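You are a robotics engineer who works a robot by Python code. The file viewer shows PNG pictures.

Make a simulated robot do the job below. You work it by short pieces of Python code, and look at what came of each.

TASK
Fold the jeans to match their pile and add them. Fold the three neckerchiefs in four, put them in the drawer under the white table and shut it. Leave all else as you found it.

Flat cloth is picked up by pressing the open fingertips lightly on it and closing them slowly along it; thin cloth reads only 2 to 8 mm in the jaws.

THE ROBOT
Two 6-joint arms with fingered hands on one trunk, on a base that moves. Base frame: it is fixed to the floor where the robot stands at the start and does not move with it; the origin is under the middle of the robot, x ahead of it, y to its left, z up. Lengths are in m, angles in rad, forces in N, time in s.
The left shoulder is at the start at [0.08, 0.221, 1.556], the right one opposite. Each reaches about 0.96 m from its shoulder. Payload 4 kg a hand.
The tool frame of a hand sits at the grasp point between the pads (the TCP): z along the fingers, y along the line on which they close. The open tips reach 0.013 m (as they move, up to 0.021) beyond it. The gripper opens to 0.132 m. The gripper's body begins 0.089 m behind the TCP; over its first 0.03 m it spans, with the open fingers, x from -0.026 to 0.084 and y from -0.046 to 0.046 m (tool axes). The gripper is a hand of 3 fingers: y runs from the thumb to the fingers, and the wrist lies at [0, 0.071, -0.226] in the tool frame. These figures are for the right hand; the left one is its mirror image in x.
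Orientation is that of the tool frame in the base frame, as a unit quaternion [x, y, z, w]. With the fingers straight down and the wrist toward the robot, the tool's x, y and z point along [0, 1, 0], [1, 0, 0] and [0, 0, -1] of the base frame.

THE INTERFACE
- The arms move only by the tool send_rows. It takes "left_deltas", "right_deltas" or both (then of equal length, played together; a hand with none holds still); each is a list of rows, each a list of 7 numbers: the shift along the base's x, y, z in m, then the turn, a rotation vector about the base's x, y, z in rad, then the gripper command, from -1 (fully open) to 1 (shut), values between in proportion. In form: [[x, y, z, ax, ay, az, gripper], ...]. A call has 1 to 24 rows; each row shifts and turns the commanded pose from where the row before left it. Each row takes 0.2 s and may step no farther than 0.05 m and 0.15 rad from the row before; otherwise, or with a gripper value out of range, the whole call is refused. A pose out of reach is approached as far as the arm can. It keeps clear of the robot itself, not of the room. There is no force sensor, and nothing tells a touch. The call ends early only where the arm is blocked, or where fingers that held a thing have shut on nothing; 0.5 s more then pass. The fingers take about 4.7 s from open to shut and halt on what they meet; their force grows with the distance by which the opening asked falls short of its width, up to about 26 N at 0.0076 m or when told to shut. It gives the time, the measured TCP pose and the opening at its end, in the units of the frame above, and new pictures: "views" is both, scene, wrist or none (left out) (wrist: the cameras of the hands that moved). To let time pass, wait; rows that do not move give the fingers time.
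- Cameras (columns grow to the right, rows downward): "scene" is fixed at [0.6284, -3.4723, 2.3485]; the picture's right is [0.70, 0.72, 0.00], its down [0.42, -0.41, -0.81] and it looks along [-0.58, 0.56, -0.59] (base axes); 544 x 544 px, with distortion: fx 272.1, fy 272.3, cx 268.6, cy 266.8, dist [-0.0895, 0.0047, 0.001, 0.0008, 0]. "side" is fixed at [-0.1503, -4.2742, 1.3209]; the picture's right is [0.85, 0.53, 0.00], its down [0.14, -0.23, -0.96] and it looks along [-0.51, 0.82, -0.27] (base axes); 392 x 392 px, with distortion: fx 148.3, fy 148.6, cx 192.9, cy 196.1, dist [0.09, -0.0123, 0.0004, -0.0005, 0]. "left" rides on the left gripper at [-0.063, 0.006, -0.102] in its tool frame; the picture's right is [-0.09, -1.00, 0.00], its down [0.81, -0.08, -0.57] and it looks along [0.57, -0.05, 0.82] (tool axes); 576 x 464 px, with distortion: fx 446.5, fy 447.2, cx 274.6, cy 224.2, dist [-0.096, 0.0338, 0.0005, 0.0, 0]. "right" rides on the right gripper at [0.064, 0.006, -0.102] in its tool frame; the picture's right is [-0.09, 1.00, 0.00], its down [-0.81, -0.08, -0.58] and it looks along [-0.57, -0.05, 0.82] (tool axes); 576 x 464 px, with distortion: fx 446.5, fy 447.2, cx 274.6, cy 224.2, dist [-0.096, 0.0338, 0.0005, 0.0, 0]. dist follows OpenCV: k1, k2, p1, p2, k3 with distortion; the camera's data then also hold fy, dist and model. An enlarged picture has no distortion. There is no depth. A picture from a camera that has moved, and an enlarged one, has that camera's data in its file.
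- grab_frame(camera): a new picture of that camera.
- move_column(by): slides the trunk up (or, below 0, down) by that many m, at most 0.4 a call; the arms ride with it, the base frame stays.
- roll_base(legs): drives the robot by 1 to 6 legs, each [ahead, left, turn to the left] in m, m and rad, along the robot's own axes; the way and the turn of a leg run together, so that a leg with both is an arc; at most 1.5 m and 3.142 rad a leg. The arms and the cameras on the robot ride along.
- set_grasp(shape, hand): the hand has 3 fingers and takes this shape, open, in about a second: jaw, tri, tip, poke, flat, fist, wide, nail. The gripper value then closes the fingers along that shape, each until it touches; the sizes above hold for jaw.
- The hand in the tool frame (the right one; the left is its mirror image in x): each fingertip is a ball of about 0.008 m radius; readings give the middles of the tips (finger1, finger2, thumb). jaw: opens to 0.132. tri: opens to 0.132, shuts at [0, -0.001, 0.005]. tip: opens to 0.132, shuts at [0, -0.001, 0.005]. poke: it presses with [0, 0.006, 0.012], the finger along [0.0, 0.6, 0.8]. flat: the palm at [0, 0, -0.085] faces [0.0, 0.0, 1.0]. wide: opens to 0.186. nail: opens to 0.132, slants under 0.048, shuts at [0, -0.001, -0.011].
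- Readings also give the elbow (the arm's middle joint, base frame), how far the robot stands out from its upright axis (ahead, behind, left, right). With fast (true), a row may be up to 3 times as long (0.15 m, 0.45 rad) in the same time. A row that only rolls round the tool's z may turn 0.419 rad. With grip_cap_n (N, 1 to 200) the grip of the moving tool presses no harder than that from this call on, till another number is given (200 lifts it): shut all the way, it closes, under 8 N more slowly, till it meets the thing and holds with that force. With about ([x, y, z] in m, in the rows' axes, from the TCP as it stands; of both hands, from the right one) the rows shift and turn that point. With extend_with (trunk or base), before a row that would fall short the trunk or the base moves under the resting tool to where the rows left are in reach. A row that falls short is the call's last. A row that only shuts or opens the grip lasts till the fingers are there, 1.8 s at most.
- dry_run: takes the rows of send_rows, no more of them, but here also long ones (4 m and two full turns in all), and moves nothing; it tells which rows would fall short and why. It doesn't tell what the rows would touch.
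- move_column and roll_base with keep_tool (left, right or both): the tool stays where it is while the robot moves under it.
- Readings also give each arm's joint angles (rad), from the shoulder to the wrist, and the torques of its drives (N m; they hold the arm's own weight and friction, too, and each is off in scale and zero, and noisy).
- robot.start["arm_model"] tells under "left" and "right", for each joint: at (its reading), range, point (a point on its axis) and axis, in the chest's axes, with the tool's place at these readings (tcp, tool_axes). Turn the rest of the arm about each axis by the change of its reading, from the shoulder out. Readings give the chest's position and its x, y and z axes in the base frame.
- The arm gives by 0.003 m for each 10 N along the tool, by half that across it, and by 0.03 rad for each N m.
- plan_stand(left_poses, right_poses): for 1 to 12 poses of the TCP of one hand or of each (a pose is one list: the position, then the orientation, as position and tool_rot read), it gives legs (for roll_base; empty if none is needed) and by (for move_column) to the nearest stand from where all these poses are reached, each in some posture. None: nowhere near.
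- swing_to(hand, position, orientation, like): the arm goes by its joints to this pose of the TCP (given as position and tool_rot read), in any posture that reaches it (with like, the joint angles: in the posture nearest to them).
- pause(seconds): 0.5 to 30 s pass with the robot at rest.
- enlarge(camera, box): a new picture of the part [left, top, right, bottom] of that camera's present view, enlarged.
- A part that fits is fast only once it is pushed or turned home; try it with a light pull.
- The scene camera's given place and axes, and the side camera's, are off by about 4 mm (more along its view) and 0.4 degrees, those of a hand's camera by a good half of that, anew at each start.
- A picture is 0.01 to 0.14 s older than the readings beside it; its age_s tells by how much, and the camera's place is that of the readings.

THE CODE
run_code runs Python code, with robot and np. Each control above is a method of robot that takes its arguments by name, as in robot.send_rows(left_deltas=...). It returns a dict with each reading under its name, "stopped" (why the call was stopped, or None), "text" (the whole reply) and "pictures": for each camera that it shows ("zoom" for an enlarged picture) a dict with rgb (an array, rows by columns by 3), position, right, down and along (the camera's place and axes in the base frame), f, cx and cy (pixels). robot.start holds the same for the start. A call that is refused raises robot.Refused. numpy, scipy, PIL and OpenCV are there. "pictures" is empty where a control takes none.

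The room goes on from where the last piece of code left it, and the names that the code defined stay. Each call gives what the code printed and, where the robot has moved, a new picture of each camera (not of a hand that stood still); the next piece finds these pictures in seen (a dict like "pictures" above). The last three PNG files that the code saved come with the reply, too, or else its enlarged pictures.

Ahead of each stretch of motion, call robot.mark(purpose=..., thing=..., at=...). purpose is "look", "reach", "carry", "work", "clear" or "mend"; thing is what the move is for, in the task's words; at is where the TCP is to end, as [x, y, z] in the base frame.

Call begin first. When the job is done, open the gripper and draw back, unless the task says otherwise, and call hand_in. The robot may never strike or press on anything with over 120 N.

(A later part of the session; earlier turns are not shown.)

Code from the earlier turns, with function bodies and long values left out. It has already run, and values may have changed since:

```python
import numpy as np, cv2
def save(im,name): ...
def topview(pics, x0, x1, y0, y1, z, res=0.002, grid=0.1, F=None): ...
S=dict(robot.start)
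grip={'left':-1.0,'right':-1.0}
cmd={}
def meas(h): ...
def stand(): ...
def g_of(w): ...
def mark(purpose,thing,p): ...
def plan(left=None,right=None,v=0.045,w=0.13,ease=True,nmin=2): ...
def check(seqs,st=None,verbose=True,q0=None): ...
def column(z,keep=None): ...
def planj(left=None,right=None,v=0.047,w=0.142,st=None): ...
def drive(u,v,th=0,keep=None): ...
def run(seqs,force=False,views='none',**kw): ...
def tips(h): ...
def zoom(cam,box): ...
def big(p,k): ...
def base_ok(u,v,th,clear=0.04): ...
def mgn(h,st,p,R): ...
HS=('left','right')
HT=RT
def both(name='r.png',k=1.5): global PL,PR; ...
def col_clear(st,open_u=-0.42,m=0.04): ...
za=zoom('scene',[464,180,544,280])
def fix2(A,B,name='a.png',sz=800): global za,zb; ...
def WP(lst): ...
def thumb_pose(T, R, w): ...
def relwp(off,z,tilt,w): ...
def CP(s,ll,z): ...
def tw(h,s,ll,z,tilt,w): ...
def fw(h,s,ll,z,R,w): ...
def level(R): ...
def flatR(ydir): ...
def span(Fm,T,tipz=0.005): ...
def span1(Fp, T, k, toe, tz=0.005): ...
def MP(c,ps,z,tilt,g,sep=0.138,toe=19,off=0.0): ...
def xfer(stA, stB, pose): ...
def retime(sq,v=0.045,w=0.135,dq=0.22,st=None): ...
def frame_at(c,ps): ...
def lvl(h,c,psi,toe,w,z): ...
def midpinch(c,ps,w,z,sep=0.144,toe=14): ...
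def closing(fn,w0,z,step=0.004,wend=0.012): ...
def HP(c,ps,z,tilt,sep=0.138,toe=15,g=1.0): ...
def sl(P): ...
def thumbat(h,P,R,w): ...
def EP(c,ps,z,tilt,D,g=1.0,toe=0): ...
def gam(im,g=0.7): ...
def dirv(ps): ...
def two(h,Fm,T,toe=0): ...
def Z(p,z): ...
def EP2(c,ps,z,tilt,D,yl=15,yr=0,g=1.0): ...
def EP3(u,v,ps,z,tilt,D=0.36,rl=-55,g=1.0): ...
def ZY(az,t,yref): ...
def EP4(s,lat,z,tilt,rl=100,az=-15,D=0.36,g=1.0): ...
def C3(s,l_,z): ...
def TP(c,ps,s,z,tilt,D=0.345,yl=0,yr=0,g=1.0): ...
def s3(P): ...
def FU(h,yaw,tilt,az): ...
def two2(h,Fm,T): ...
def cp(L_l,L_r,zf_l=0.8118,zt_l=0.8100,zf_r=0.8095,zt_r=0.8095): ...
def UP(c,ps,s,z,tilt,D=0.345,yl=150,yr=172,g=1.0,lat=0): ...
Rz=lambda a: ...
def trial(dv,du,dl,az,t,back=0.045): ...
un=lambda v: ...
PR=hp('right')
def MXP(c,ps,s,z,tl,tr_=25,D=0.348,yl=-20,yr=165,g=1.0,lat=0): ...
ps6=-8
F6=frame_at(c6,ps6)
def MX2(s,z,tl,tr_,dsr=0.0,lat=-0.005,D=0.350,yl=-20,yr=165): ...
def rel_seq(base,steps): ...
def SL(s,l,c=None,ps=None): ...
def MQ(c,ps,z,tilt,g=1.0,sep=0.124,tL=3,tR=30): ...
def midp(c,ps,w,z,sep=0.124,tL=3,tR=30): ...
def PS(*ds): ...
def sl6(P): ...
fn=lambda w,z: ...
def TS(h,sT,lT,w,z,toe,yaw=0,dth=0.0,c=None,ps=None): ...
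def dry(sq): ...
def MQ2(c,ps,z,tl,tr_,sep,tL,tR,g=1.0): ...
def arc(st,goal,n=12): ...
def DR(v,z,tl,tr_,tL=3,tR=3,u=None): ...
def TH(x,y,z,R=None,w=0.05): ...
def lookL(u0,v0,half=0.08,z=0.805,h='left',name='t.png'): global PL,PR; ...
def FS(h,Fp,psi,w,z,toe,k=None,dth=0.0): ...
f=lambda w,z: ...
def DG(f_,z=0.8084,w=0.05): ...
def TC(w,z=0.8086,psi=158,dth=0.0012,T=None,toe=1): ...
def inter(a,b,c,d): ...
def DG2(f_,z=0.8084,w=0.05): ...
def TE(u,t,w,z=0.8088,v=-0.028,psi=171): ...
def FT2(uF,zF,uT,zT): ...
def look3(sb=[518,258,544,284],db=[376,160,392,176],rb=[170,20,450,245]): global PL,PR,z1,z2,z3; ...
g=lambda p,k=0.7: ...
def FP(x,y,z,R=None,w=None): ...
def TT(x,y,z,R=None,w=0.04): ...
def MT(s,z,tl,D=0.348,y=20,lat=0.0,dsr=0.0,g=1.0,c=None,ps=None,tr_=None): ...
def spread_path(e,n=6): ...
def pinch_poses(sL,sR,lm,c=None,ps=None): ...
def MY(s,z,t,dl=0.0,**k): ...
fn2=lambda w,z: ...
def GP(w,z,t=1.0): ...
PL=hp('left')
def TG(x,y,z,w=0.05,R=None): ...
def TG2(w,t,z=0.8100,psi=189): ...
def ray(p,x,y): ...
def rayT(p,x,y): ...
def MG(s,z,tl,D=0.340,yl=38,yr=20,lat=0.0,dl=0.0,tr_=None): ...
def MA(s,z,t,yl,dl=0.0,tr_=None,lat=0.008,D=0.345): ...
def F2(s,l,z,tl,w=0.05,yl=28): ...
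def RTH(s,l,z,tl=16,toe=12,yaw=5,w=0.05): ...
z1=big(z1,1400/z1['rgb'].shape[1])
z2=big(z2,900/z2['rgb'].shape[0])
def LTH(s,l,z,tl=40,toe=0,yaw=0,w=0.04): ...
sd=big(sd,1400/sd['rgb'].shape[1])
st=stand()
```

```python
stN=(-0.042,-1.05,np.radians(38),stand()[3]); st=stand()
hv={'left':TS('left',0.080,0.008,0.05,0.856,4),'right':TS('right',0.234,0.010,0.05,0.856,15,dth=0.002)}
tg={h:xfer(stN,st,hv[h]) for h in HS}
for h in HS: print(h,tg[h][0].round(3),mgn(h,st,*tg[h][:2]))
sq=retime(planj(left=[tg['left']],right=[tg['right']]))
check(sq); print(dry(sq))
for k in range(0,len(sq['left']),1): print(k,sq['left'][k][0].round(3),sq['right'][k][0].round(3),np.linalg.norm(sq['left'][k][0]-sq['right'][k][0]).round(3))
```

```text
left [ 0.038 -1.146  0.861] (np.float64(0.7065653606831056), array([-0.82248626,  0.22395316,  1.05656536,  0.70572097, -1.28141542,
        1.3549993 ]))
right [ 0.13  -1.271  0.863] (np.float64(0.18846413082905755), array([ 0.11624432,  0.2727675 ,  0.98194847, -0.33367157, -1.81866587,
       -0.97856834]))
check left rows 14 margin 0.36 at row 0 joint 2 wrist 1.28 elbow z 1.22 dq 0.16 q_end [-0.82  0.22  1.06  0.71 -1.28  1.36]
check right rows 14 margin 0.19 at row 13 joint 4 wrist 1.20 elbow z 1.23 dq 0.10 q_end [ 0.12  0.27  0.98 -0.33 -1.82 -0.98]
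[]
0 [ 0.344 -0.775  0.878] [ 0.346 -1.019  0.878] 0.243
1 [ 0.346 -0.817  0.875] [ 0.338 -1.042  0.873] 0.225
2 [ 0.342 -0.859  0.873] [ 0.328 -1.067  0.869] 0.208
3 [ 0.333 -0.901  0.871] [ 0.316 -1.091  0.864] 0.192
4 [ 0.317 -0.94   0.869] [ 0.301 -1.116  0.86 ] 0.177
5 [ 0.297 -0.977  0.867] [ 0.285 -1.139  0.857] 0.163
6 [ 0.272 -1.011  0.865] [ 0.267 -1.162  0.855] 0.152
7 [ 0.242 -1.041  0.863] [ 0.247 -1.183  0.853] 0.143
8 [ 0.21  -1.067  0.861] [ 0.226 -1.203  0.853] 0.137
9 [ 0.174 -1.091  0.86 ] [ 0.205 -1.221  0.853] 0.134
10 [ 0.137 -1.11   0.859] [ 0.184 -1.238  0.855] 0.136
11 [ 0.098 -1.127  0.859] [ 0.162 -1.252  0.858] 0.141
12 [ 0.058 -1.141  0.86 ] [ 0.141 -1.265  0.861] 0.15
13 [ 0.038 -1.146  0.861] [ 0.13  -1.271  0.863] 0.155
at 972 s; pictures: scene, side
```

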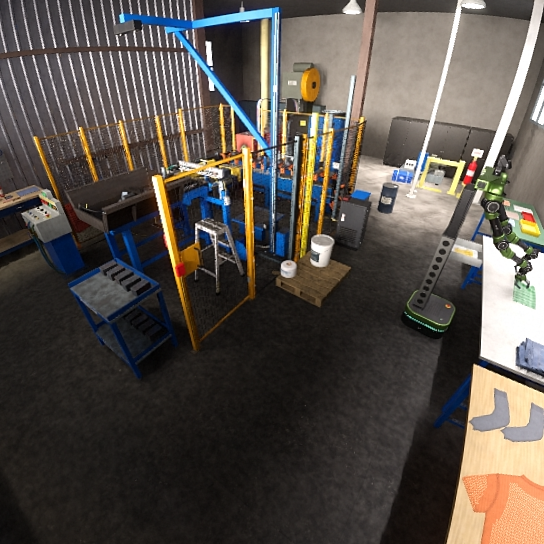

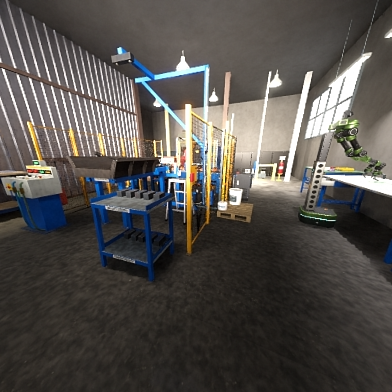

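```python
def pts_of(h,p,R):
    s=1 if h=='right' else -1
    L=[(s*0.064,0.006,-0.102),(0,0,-0.11),(0,0.035,-0.17),(0,0.071,-0.226),(0,-0.06,-0.05),(0,0.06,-0.05)]
    return np.array([p+R@np.array(x) for x in L])
rad=np.array([0.022,0.045,0.045,0.055,0.015,0.025])
def gap(a,b_):
    A=pts_of('left',*a[:2]);B=pts_of('right',*b_[:2]); D=np.linalg.norm(A[:,None]-B[None],axis=2)-rad[:,None]-rad[None]
    return round(float(D.min()),3)
print([gap(a,b_) for a,b_ in zip(sq['left'],sq['right'])])
n=len(sq['left'])
# the right hand leads
idx=[min(n-1,int(round(k*1.0))) for k in range(n)]
sq2={'left':[(cmd['left'][0],cmd['left'][1],grip['left'])]*1+sq['left'],'right':sq['right']+[sq['right'][-1]]*1}
print([gap(a,b_) for a,b_ in zip(sq2['left'],sq2['right'])])
print('pinch',gap(TS('left',0.082,0.008,0.05,0.808,3),TS('right',0.231,0.010,0.05,0.808,12,dth=0.0005)),'yellow',gap(TS('left',0.0858,0.008,0.05,0.808,3),TS('right',0.2385,0.010,0.05,0.808,12,dth=0.0005)))
```

```text
[0.108, 0.088, 0.071, 0.055, 0.042, 0.031, 0.022, 0.014, 0.008, 0.004, 0.003, 0.007, 0.015, 0.02]
[0.13, 0.133, 0.115, 0.099, 0.084, 0.071, 0.059, 0.049, 0.04, 0.032, 0.025, 0.021, 0.021, 0.019, 0.02]
pinch 0.007 yellow 0.011
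at 972 s; pictures: none, as the robot has not moved
```

```python
fn2=lambda w,z,lt=0.008,sL=0.082,sR=0.232: {'left':TS('left',sL,lt,w,z,3.5),'right':TS('right',sR,lt+0.002,w,z,13.5,dth=0.0005)}
mark('reach','green neckerchief',fn2(0.05,0.808)['left'][0])
r=run(sq2)
r=drive(*stN[:3]); print(stand(), r.get('stopped'))
fix2([498,268,544,314],[362,168,392,192],sz=900); both()
im=topview([za,PR,PL],0.03,0.29,-0.10,0.16,0.8045,res=0.0003,grid=0.02,F=F6)
save(np.clip((im/255.)**0.8*255,0,255).astype(np.uint8),'t.png')
for h in HS: print(h,[sl6(t).tolist() for t in tips(h)],[t[2].round(4) for t in tips(h)])
```

```text
(np.float64(-0.04094937936191469), np.float64(-1.046737979787623), np.float64(0.6587635372450538), 1.5784) None
left [[0.093, 0.075], [0.0686, 0.074], [0.0804, 0.0075]] [np.float64(0.8591), np.float64(0.8572), np.float64(0.8565)]
right [[0.2234, 0.0745], [0.2464, 0.0749], [0.2351, 0.0081]] [np.float64(0.8655), np.float64(0.8602), np.float64(0.8593)]
at 979 s; pictures: scene, right, left, side, a.png, r.png, t.png
```

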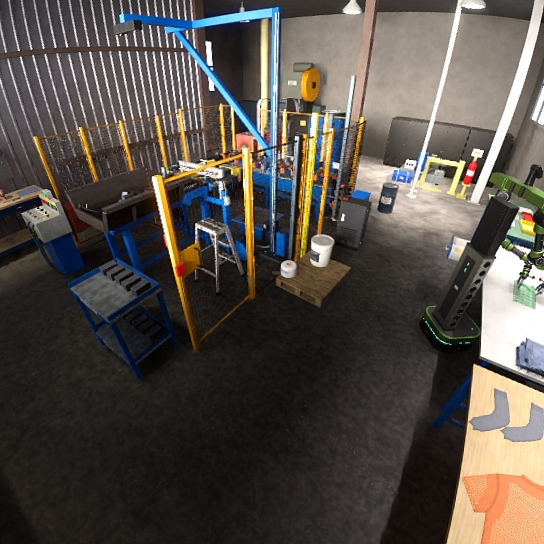

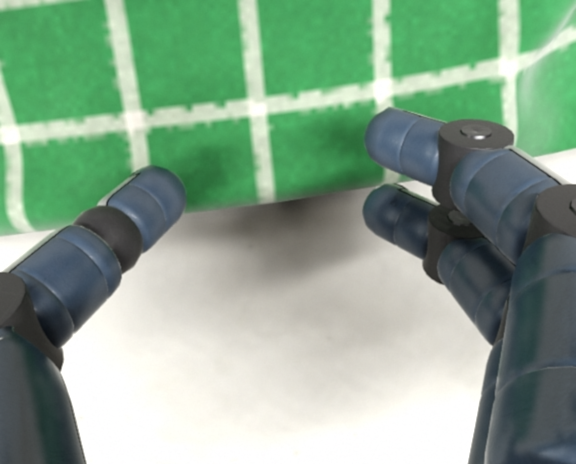

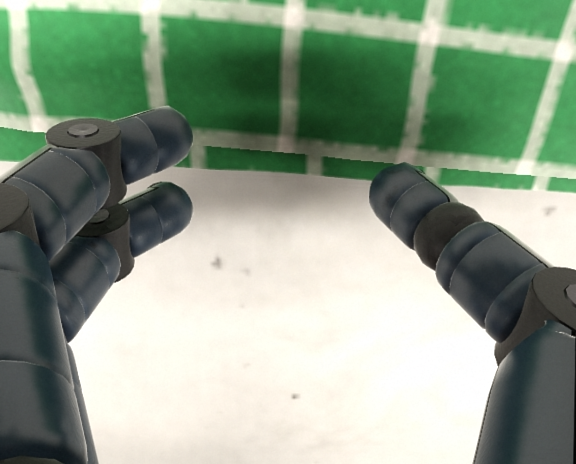

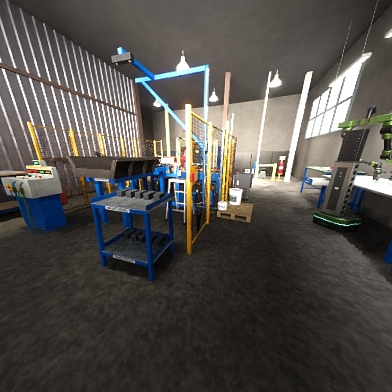

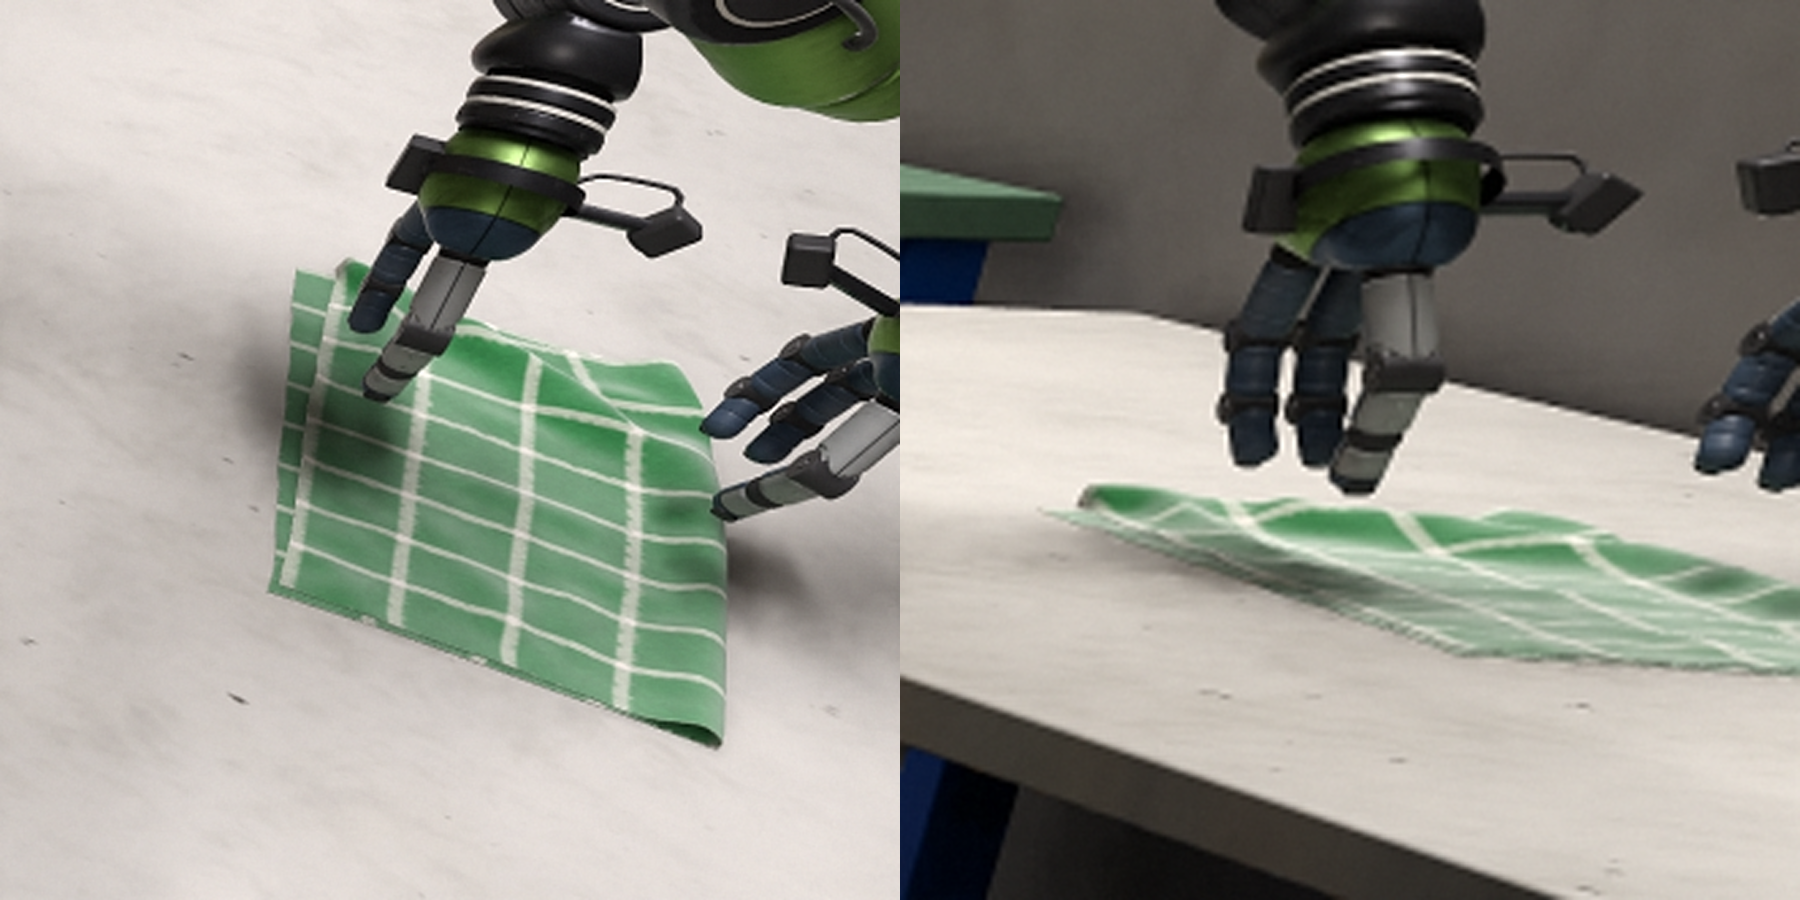

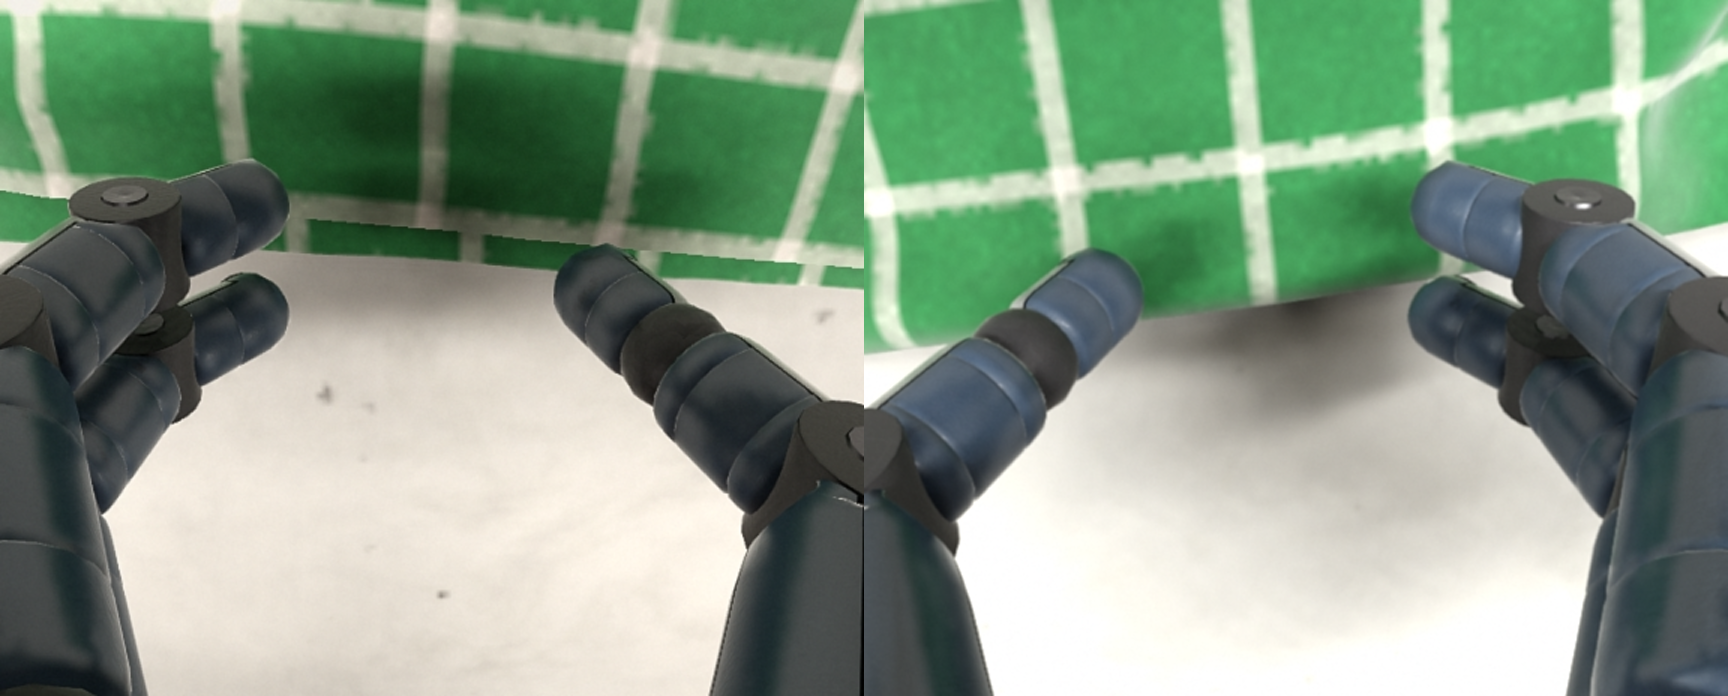

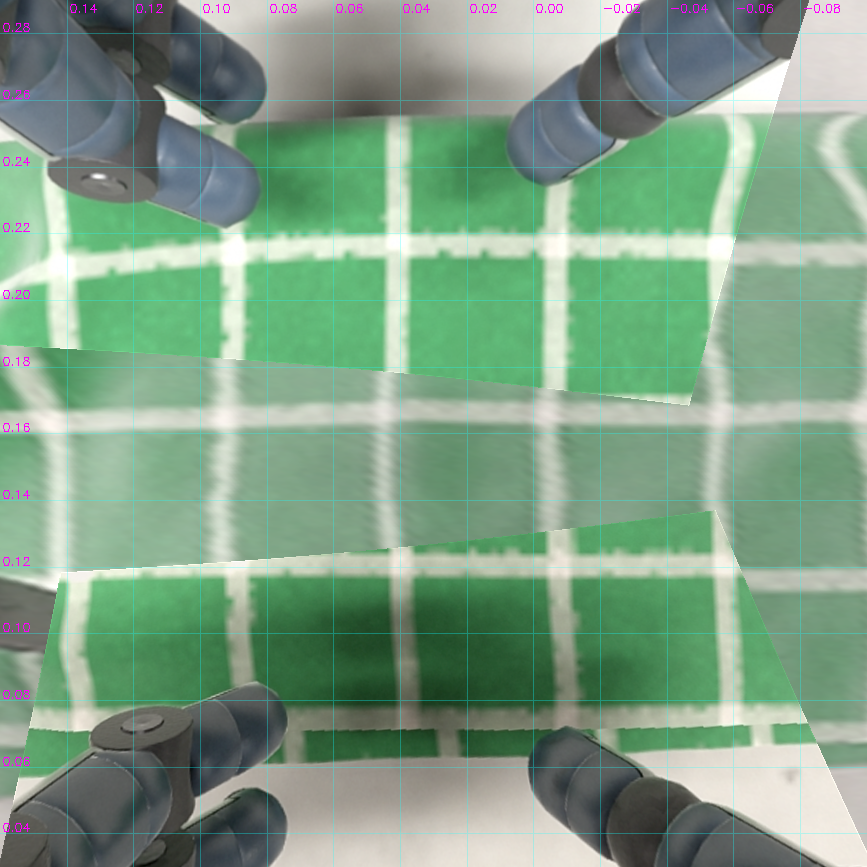

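```python
fn2=lambda w,z: {'left':TS('left',0.0835,0.011,w,z,3.5),'right':TS('right',0.2325,0.013,w,z,13,dth=0.0005)}
sq=plan(**WP([fn2(0.05,0.820),fn2(0.05,0.8080)]),v=[0.016,0.006])
rows=[fn2(w,0.8080) for w in (0.05,0.046,0.042,0.038,0.034,0.030,0.026,0.022)]
sq={h:sq[h]+WP(rows)[h] for h in HS}; check(sq)
r=run(sq,grip_cap_n=20)
for h in HS: print(h,S[h+'_grip_width'],[sl6(t).tolist() for t in tips(h)],[t[2].round(4) for t in tips(h)],(meas(h)[0]-cmd[h][0]).round(4))
fix2([498,268,544,314],[362,168,392,192],sz=900); both()
```

```text
check left rows 14 margin 0.38 at row 5 joint 2 wrist 1.10 elbow z 1.22 dq 0.10 q_end [-0.86  0.34  0.74  0.75 -1.1   1.25]
check right rows 14 margin 0.21 at row 0 joint 4 wrist 1.62 elbow z 1.23 dq 0.09 q_end [ 0.13  0.3   0.79 -0.34 -1.62 -0.92]
left 0.0193 [[0.0977, 0.0445], [0.0735, 0.0455], [0.0852, 0.0168]] [np.float64(0.8111), np.float64(0.8104), np.float64(0.8114)] [ 0.0015 -0.0001  0.0014]
right 0.0202 [[0.2231, 0.0532], [0.2462, 0.055], [0.2351, 0.0172]] [np.float64(0.8152), np.float64(0.8096), np.float64(0.8118)] [0.0021 0.0017 0.0024]
at 983 s; pictures: scene, right, left, side, a.png, r.png
```

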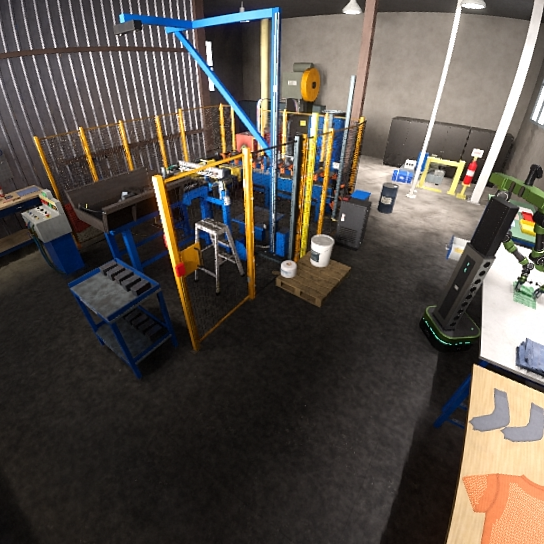

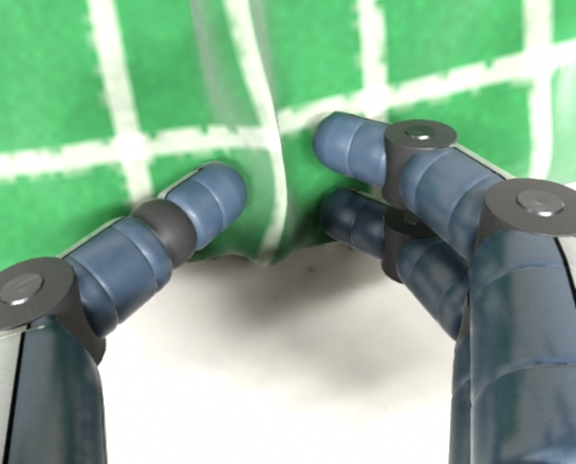

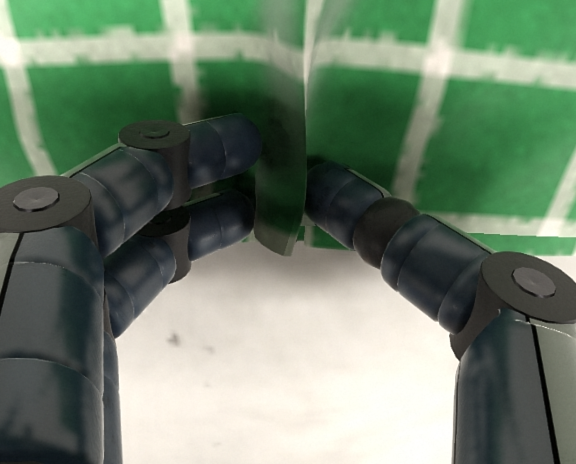

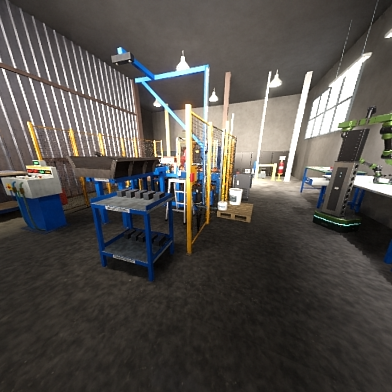

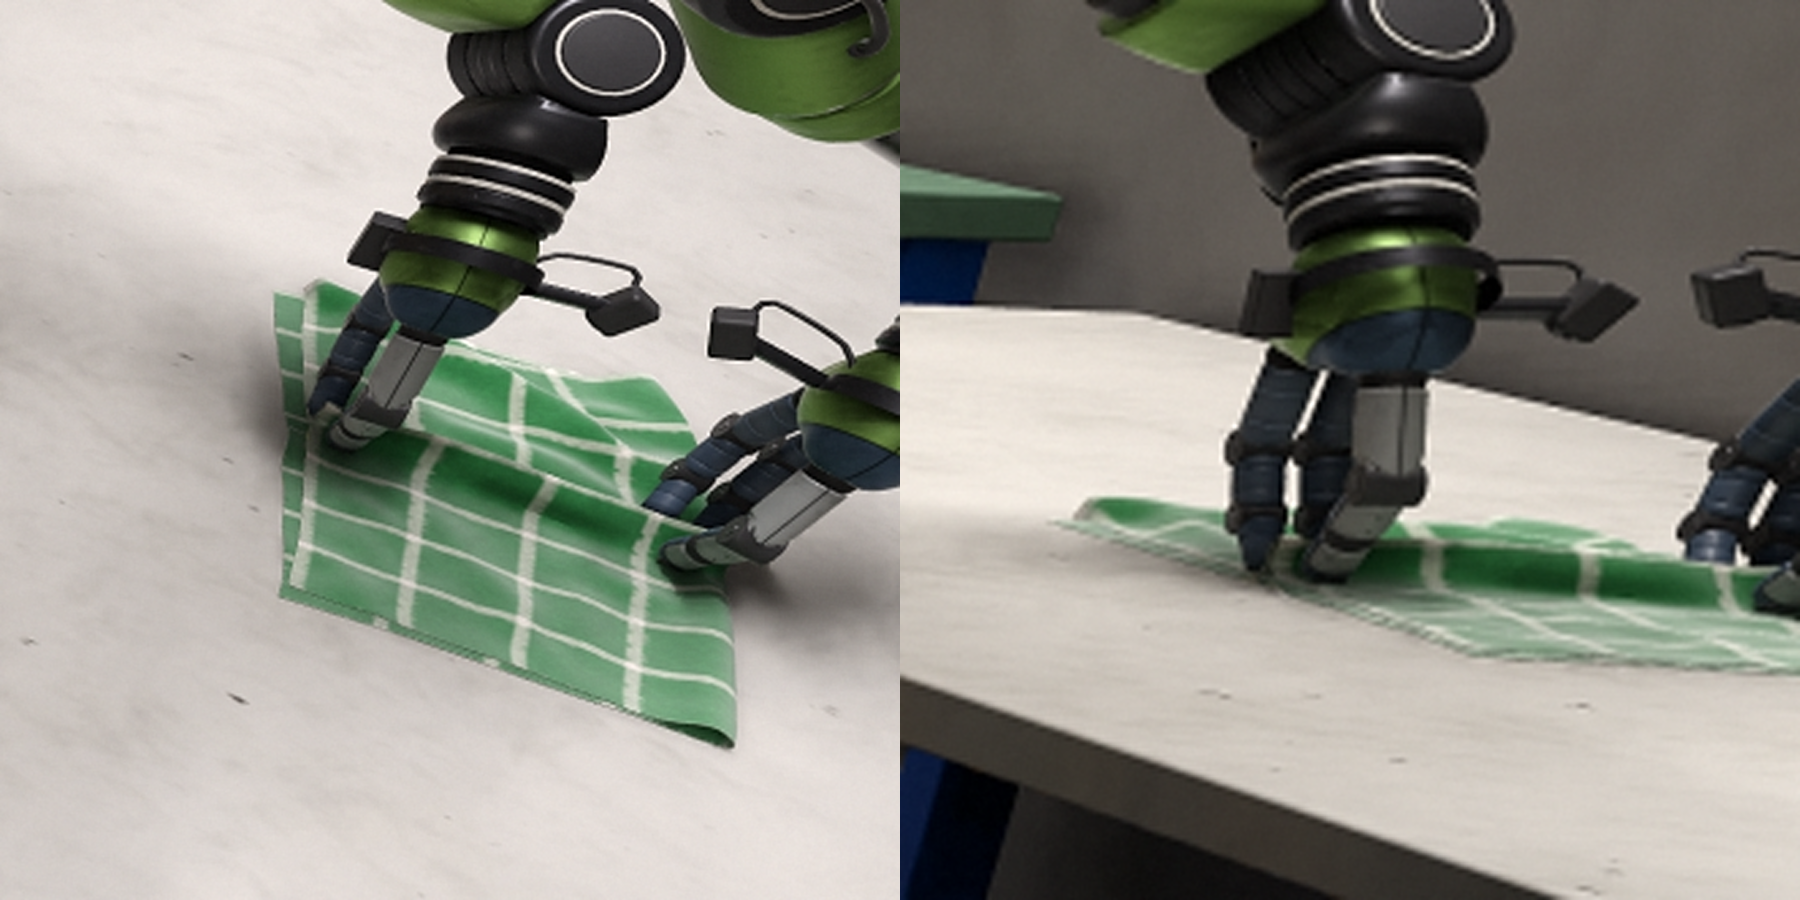

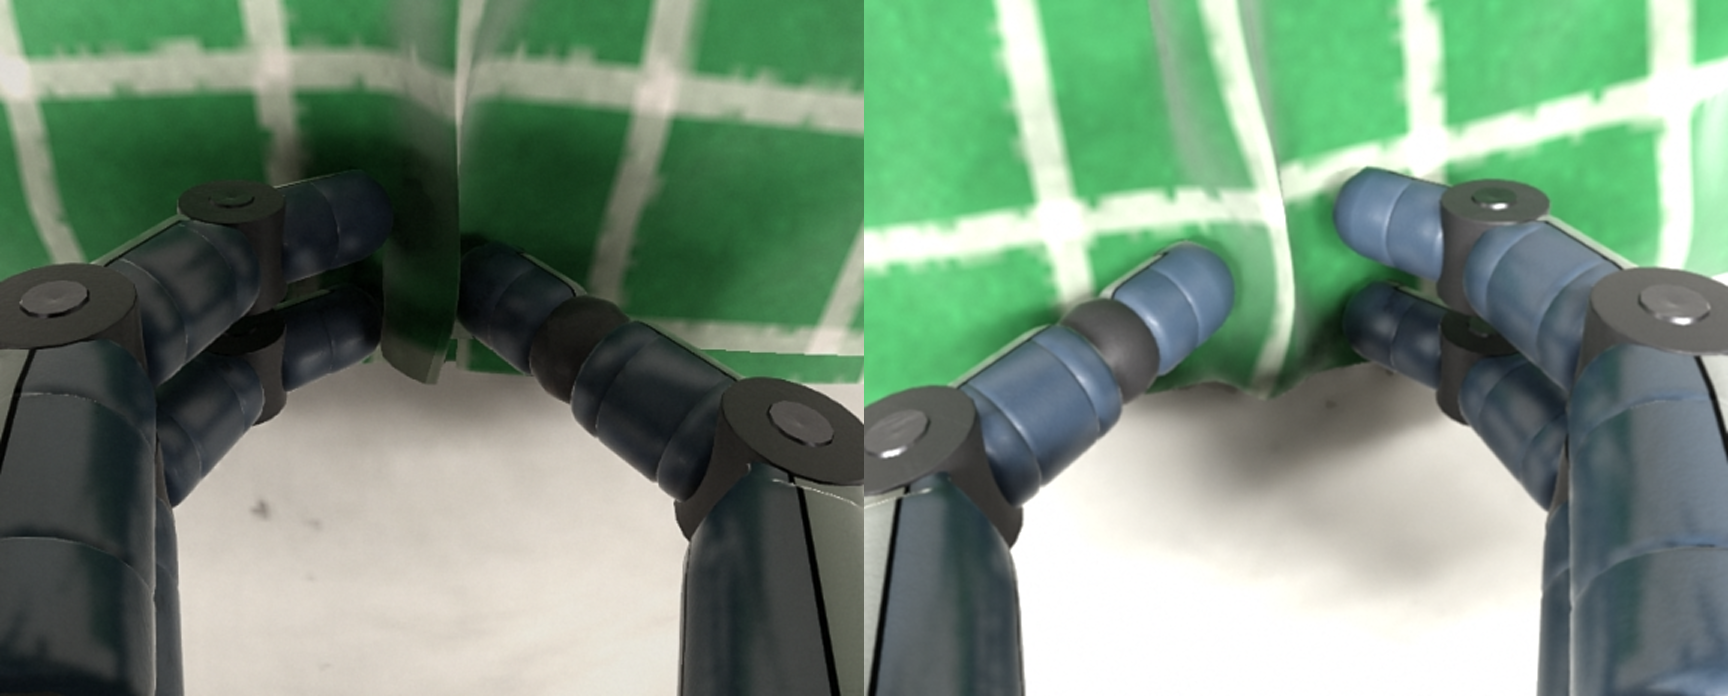

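```python
z1=zoom('left',[210,170,370,280]); z1=big(z1,1100/z1['rgb'].shape[1]); save(g(z1,0.55),'z1.png')
z2=zoom('side',[381,182,388,187]); z2=big(z2,1000/z2['rgb'].shape[1]); save(g(z2,0.8),'z2.png')
z3=zoom('scene',[513,286,521,294]); z3=big(z3,800/z3['rgb'].shape[1]); save(g(z3,0.7),'z3.png')
```

```text
at 983 s; pictures: z1.png, z2.png, z3.png
```

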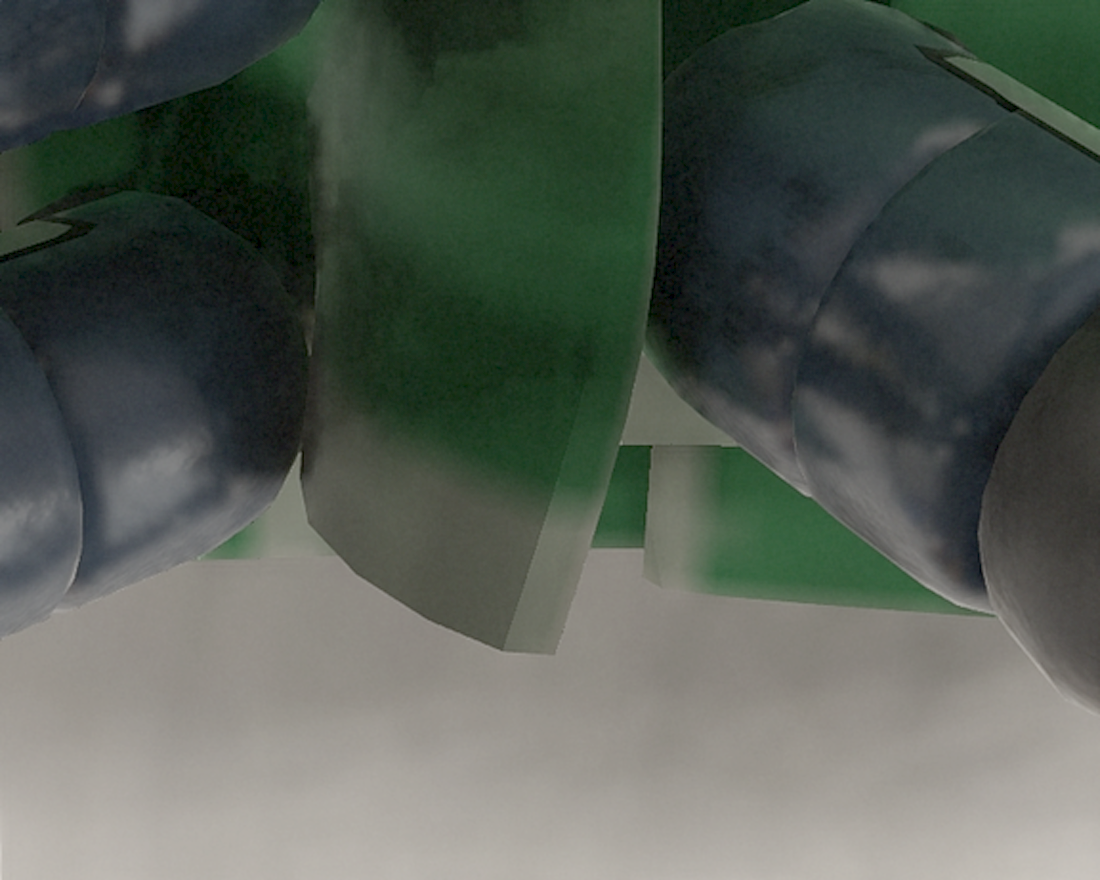

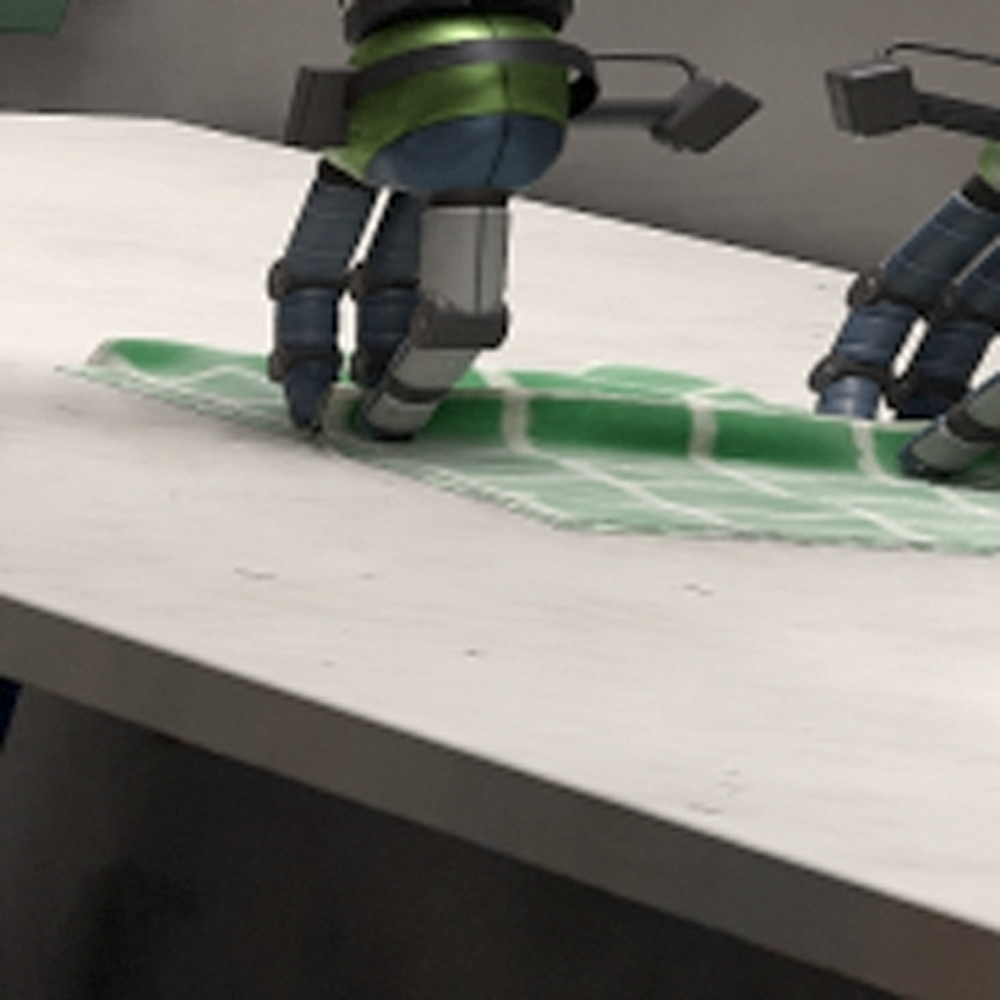

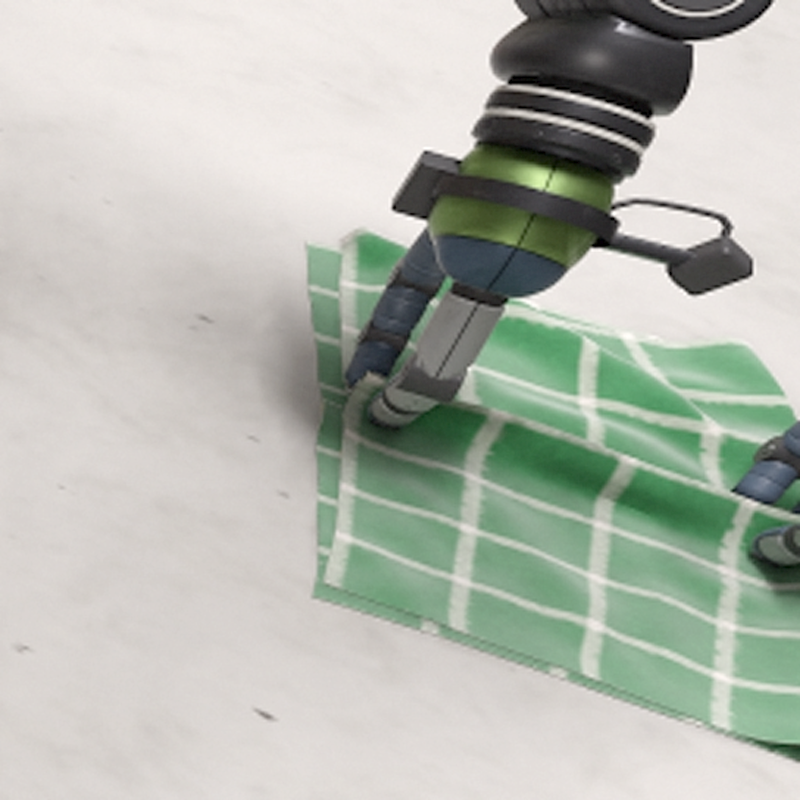

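```python
rows=[fn2(w,0.8080) for w in (0.018,0.014)]
b={h:(rows[-1][h][0].copy(),rows[-1][h][1],1.0) for h in HS}
r=run(WP(rows+[b,b]),grip_cap_n=20)
for h in HS: print(h,S[h+'_grip_width'],[sl6(t).tolist() for t in tips(h)],[t[2].round(4) for t in tips(h)],(meas(h)[0]-cmd[h][0]).round(4))
z1=zoom('left',[210,150,370,280]); z1=big(z1,800/z1['rgb'].shape[0]); z2=zoom('right',[200,150,360,280]); z2=big(z2,800/z2['rgb'].shape[0])
save(np.hstack([g(z1,0.55)[:800],g(z2,0.8)[:800]]),'z1.png')
z2=zoom('side',[381,182,388,187]); z2=big(z2,900/z2['rgb'].shape[1]); z3=zoom('scene',[513,286,521,294]); z3=big(z3,900/z3['rgb'].shape[1]); save(np.hstack([g(z2,0.8)[:900],g(z3,0.7)[:900]]),'z3.png')
```

```text
left 0.008 [[0.0972, 0.033], [0.0721, 0.0331], [0.0848, 0.0215]] [np.float64(0.8119), np.float64(0.8099), np.float64(0.8134)] [0.0012 0.0006 0.0002]
right 0.0094 [[0.2221, 0.0365], [0.2453, 0.038], [0.2345, 0.0233]] [np.float64(0.816), np.float64(0.8104), np.float64(0.8142)] [0.001  0.0005 0.0008]
at 985 s; pictures: scene, right, left, side, z1.png, z3.png
```

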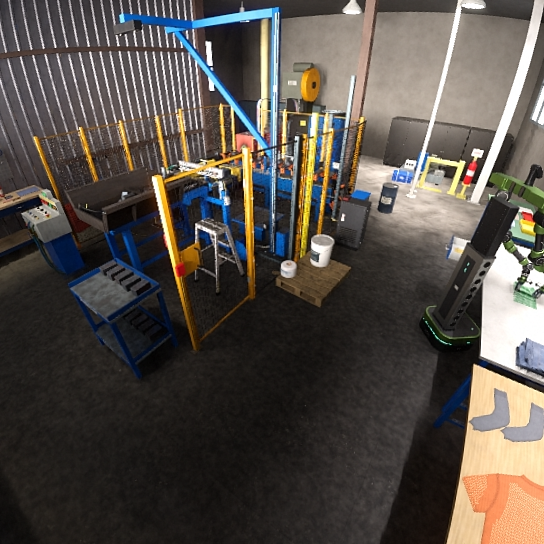

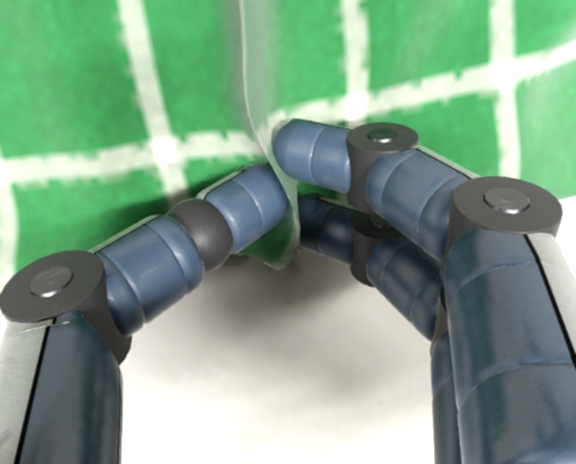

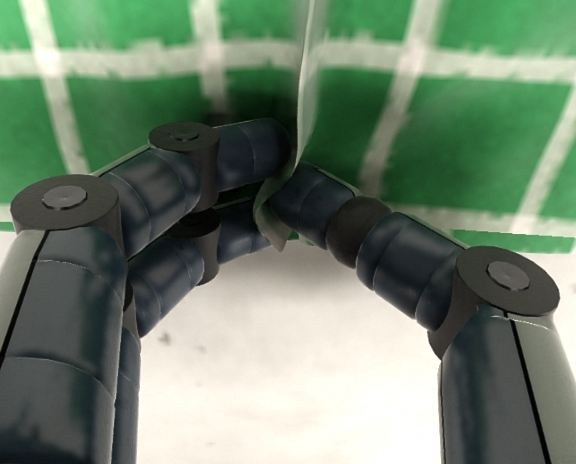

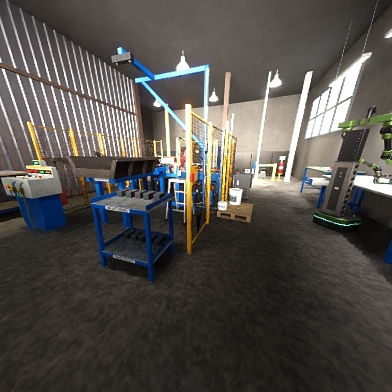

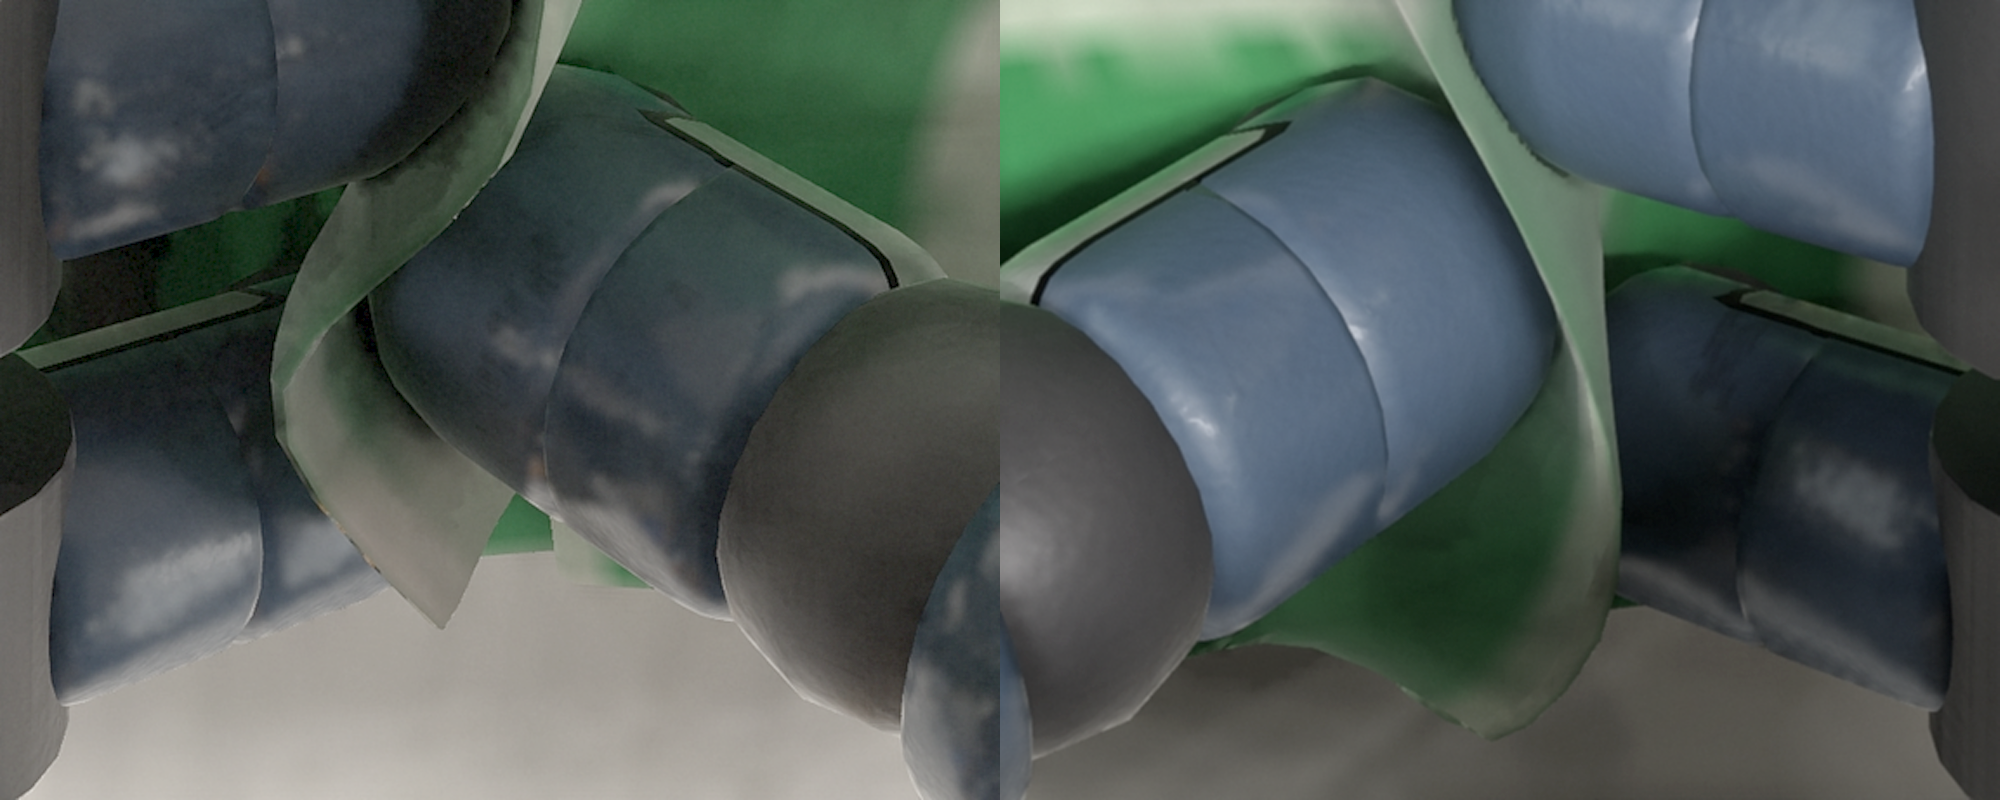

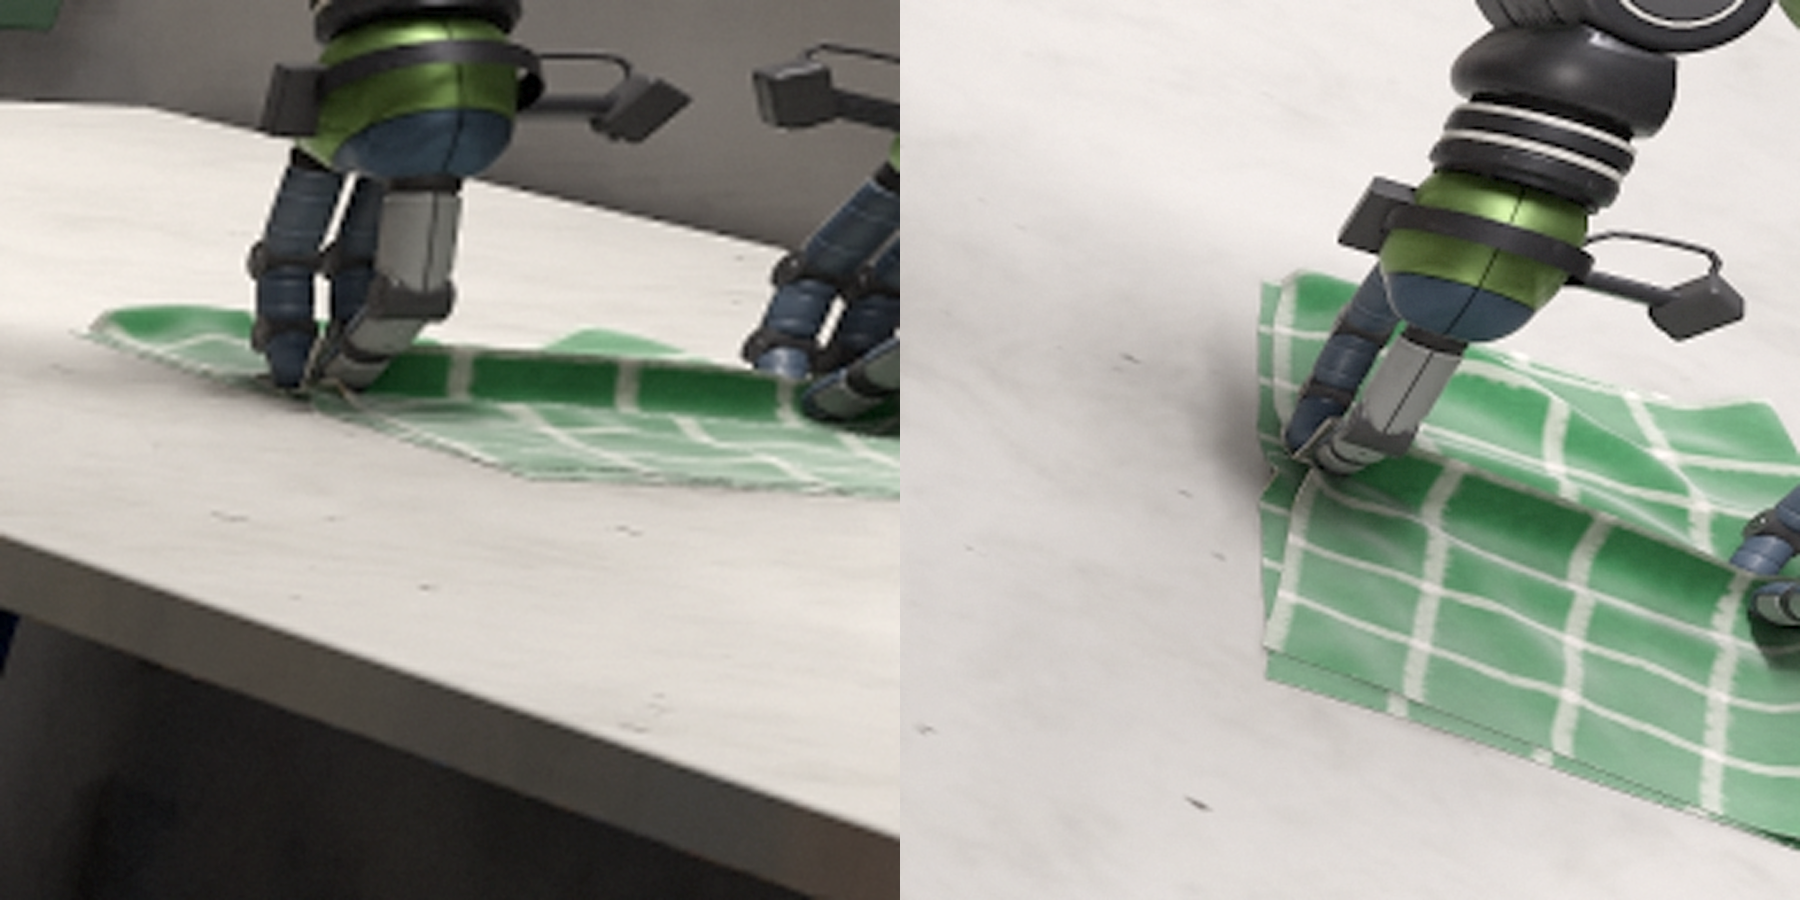

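```python
cm=(b['left'][0]+b['right'][0])/2; sep=np.linalg.norm((b['left'][0]-b['right'][0])[:2]); print(cm,sep)
sq=plan(**WP([MQ(cm,ps6,0.842,8,sep=sep,tL=4.5,tR=12.5)]),v=0.010)
check(sq)
mark('work','green neckerchief: lift it by its midline for the second fold',Z(cm,1.018))
r=run(sq,grip_cap_n=20)
for h in HS: print(h,S[h+'_grip_width'])
both()
z2=zoom('side',[381,182,388,187]); z2=big(z2,900/z2['rgb'].shape[1]); z3=zoom('scene',[513,286,521,294]); z3=big(z3,900/z3['rgb'].shape[1]); save(np.hstack([g(z2,0.8)[:900],g(z3,0.7)[:900]]),'z3.png')
```

```text
[ 0.40055033 -0.98625724  0.81340693] 0.15015227492712832
check left rows 4 margin 0.44 at row 0 joint 2 wrist 1.10 elbow z 1.23 dq 0.08 q_end [-0.92  0.25  0.97  0.6  -1.16  1.43]
check right rows 4 margin 0.28 at row 3 joint 4 wrist 1.63 elbow z 1.22 dq 0.07 q_end [ 0.15  0.21  1.02 -0.33 -1.72 -0.98]
left 0.0076
right 0.0044
at 986 s; pictures: scene, right, left, side, r.png, z3.png
```

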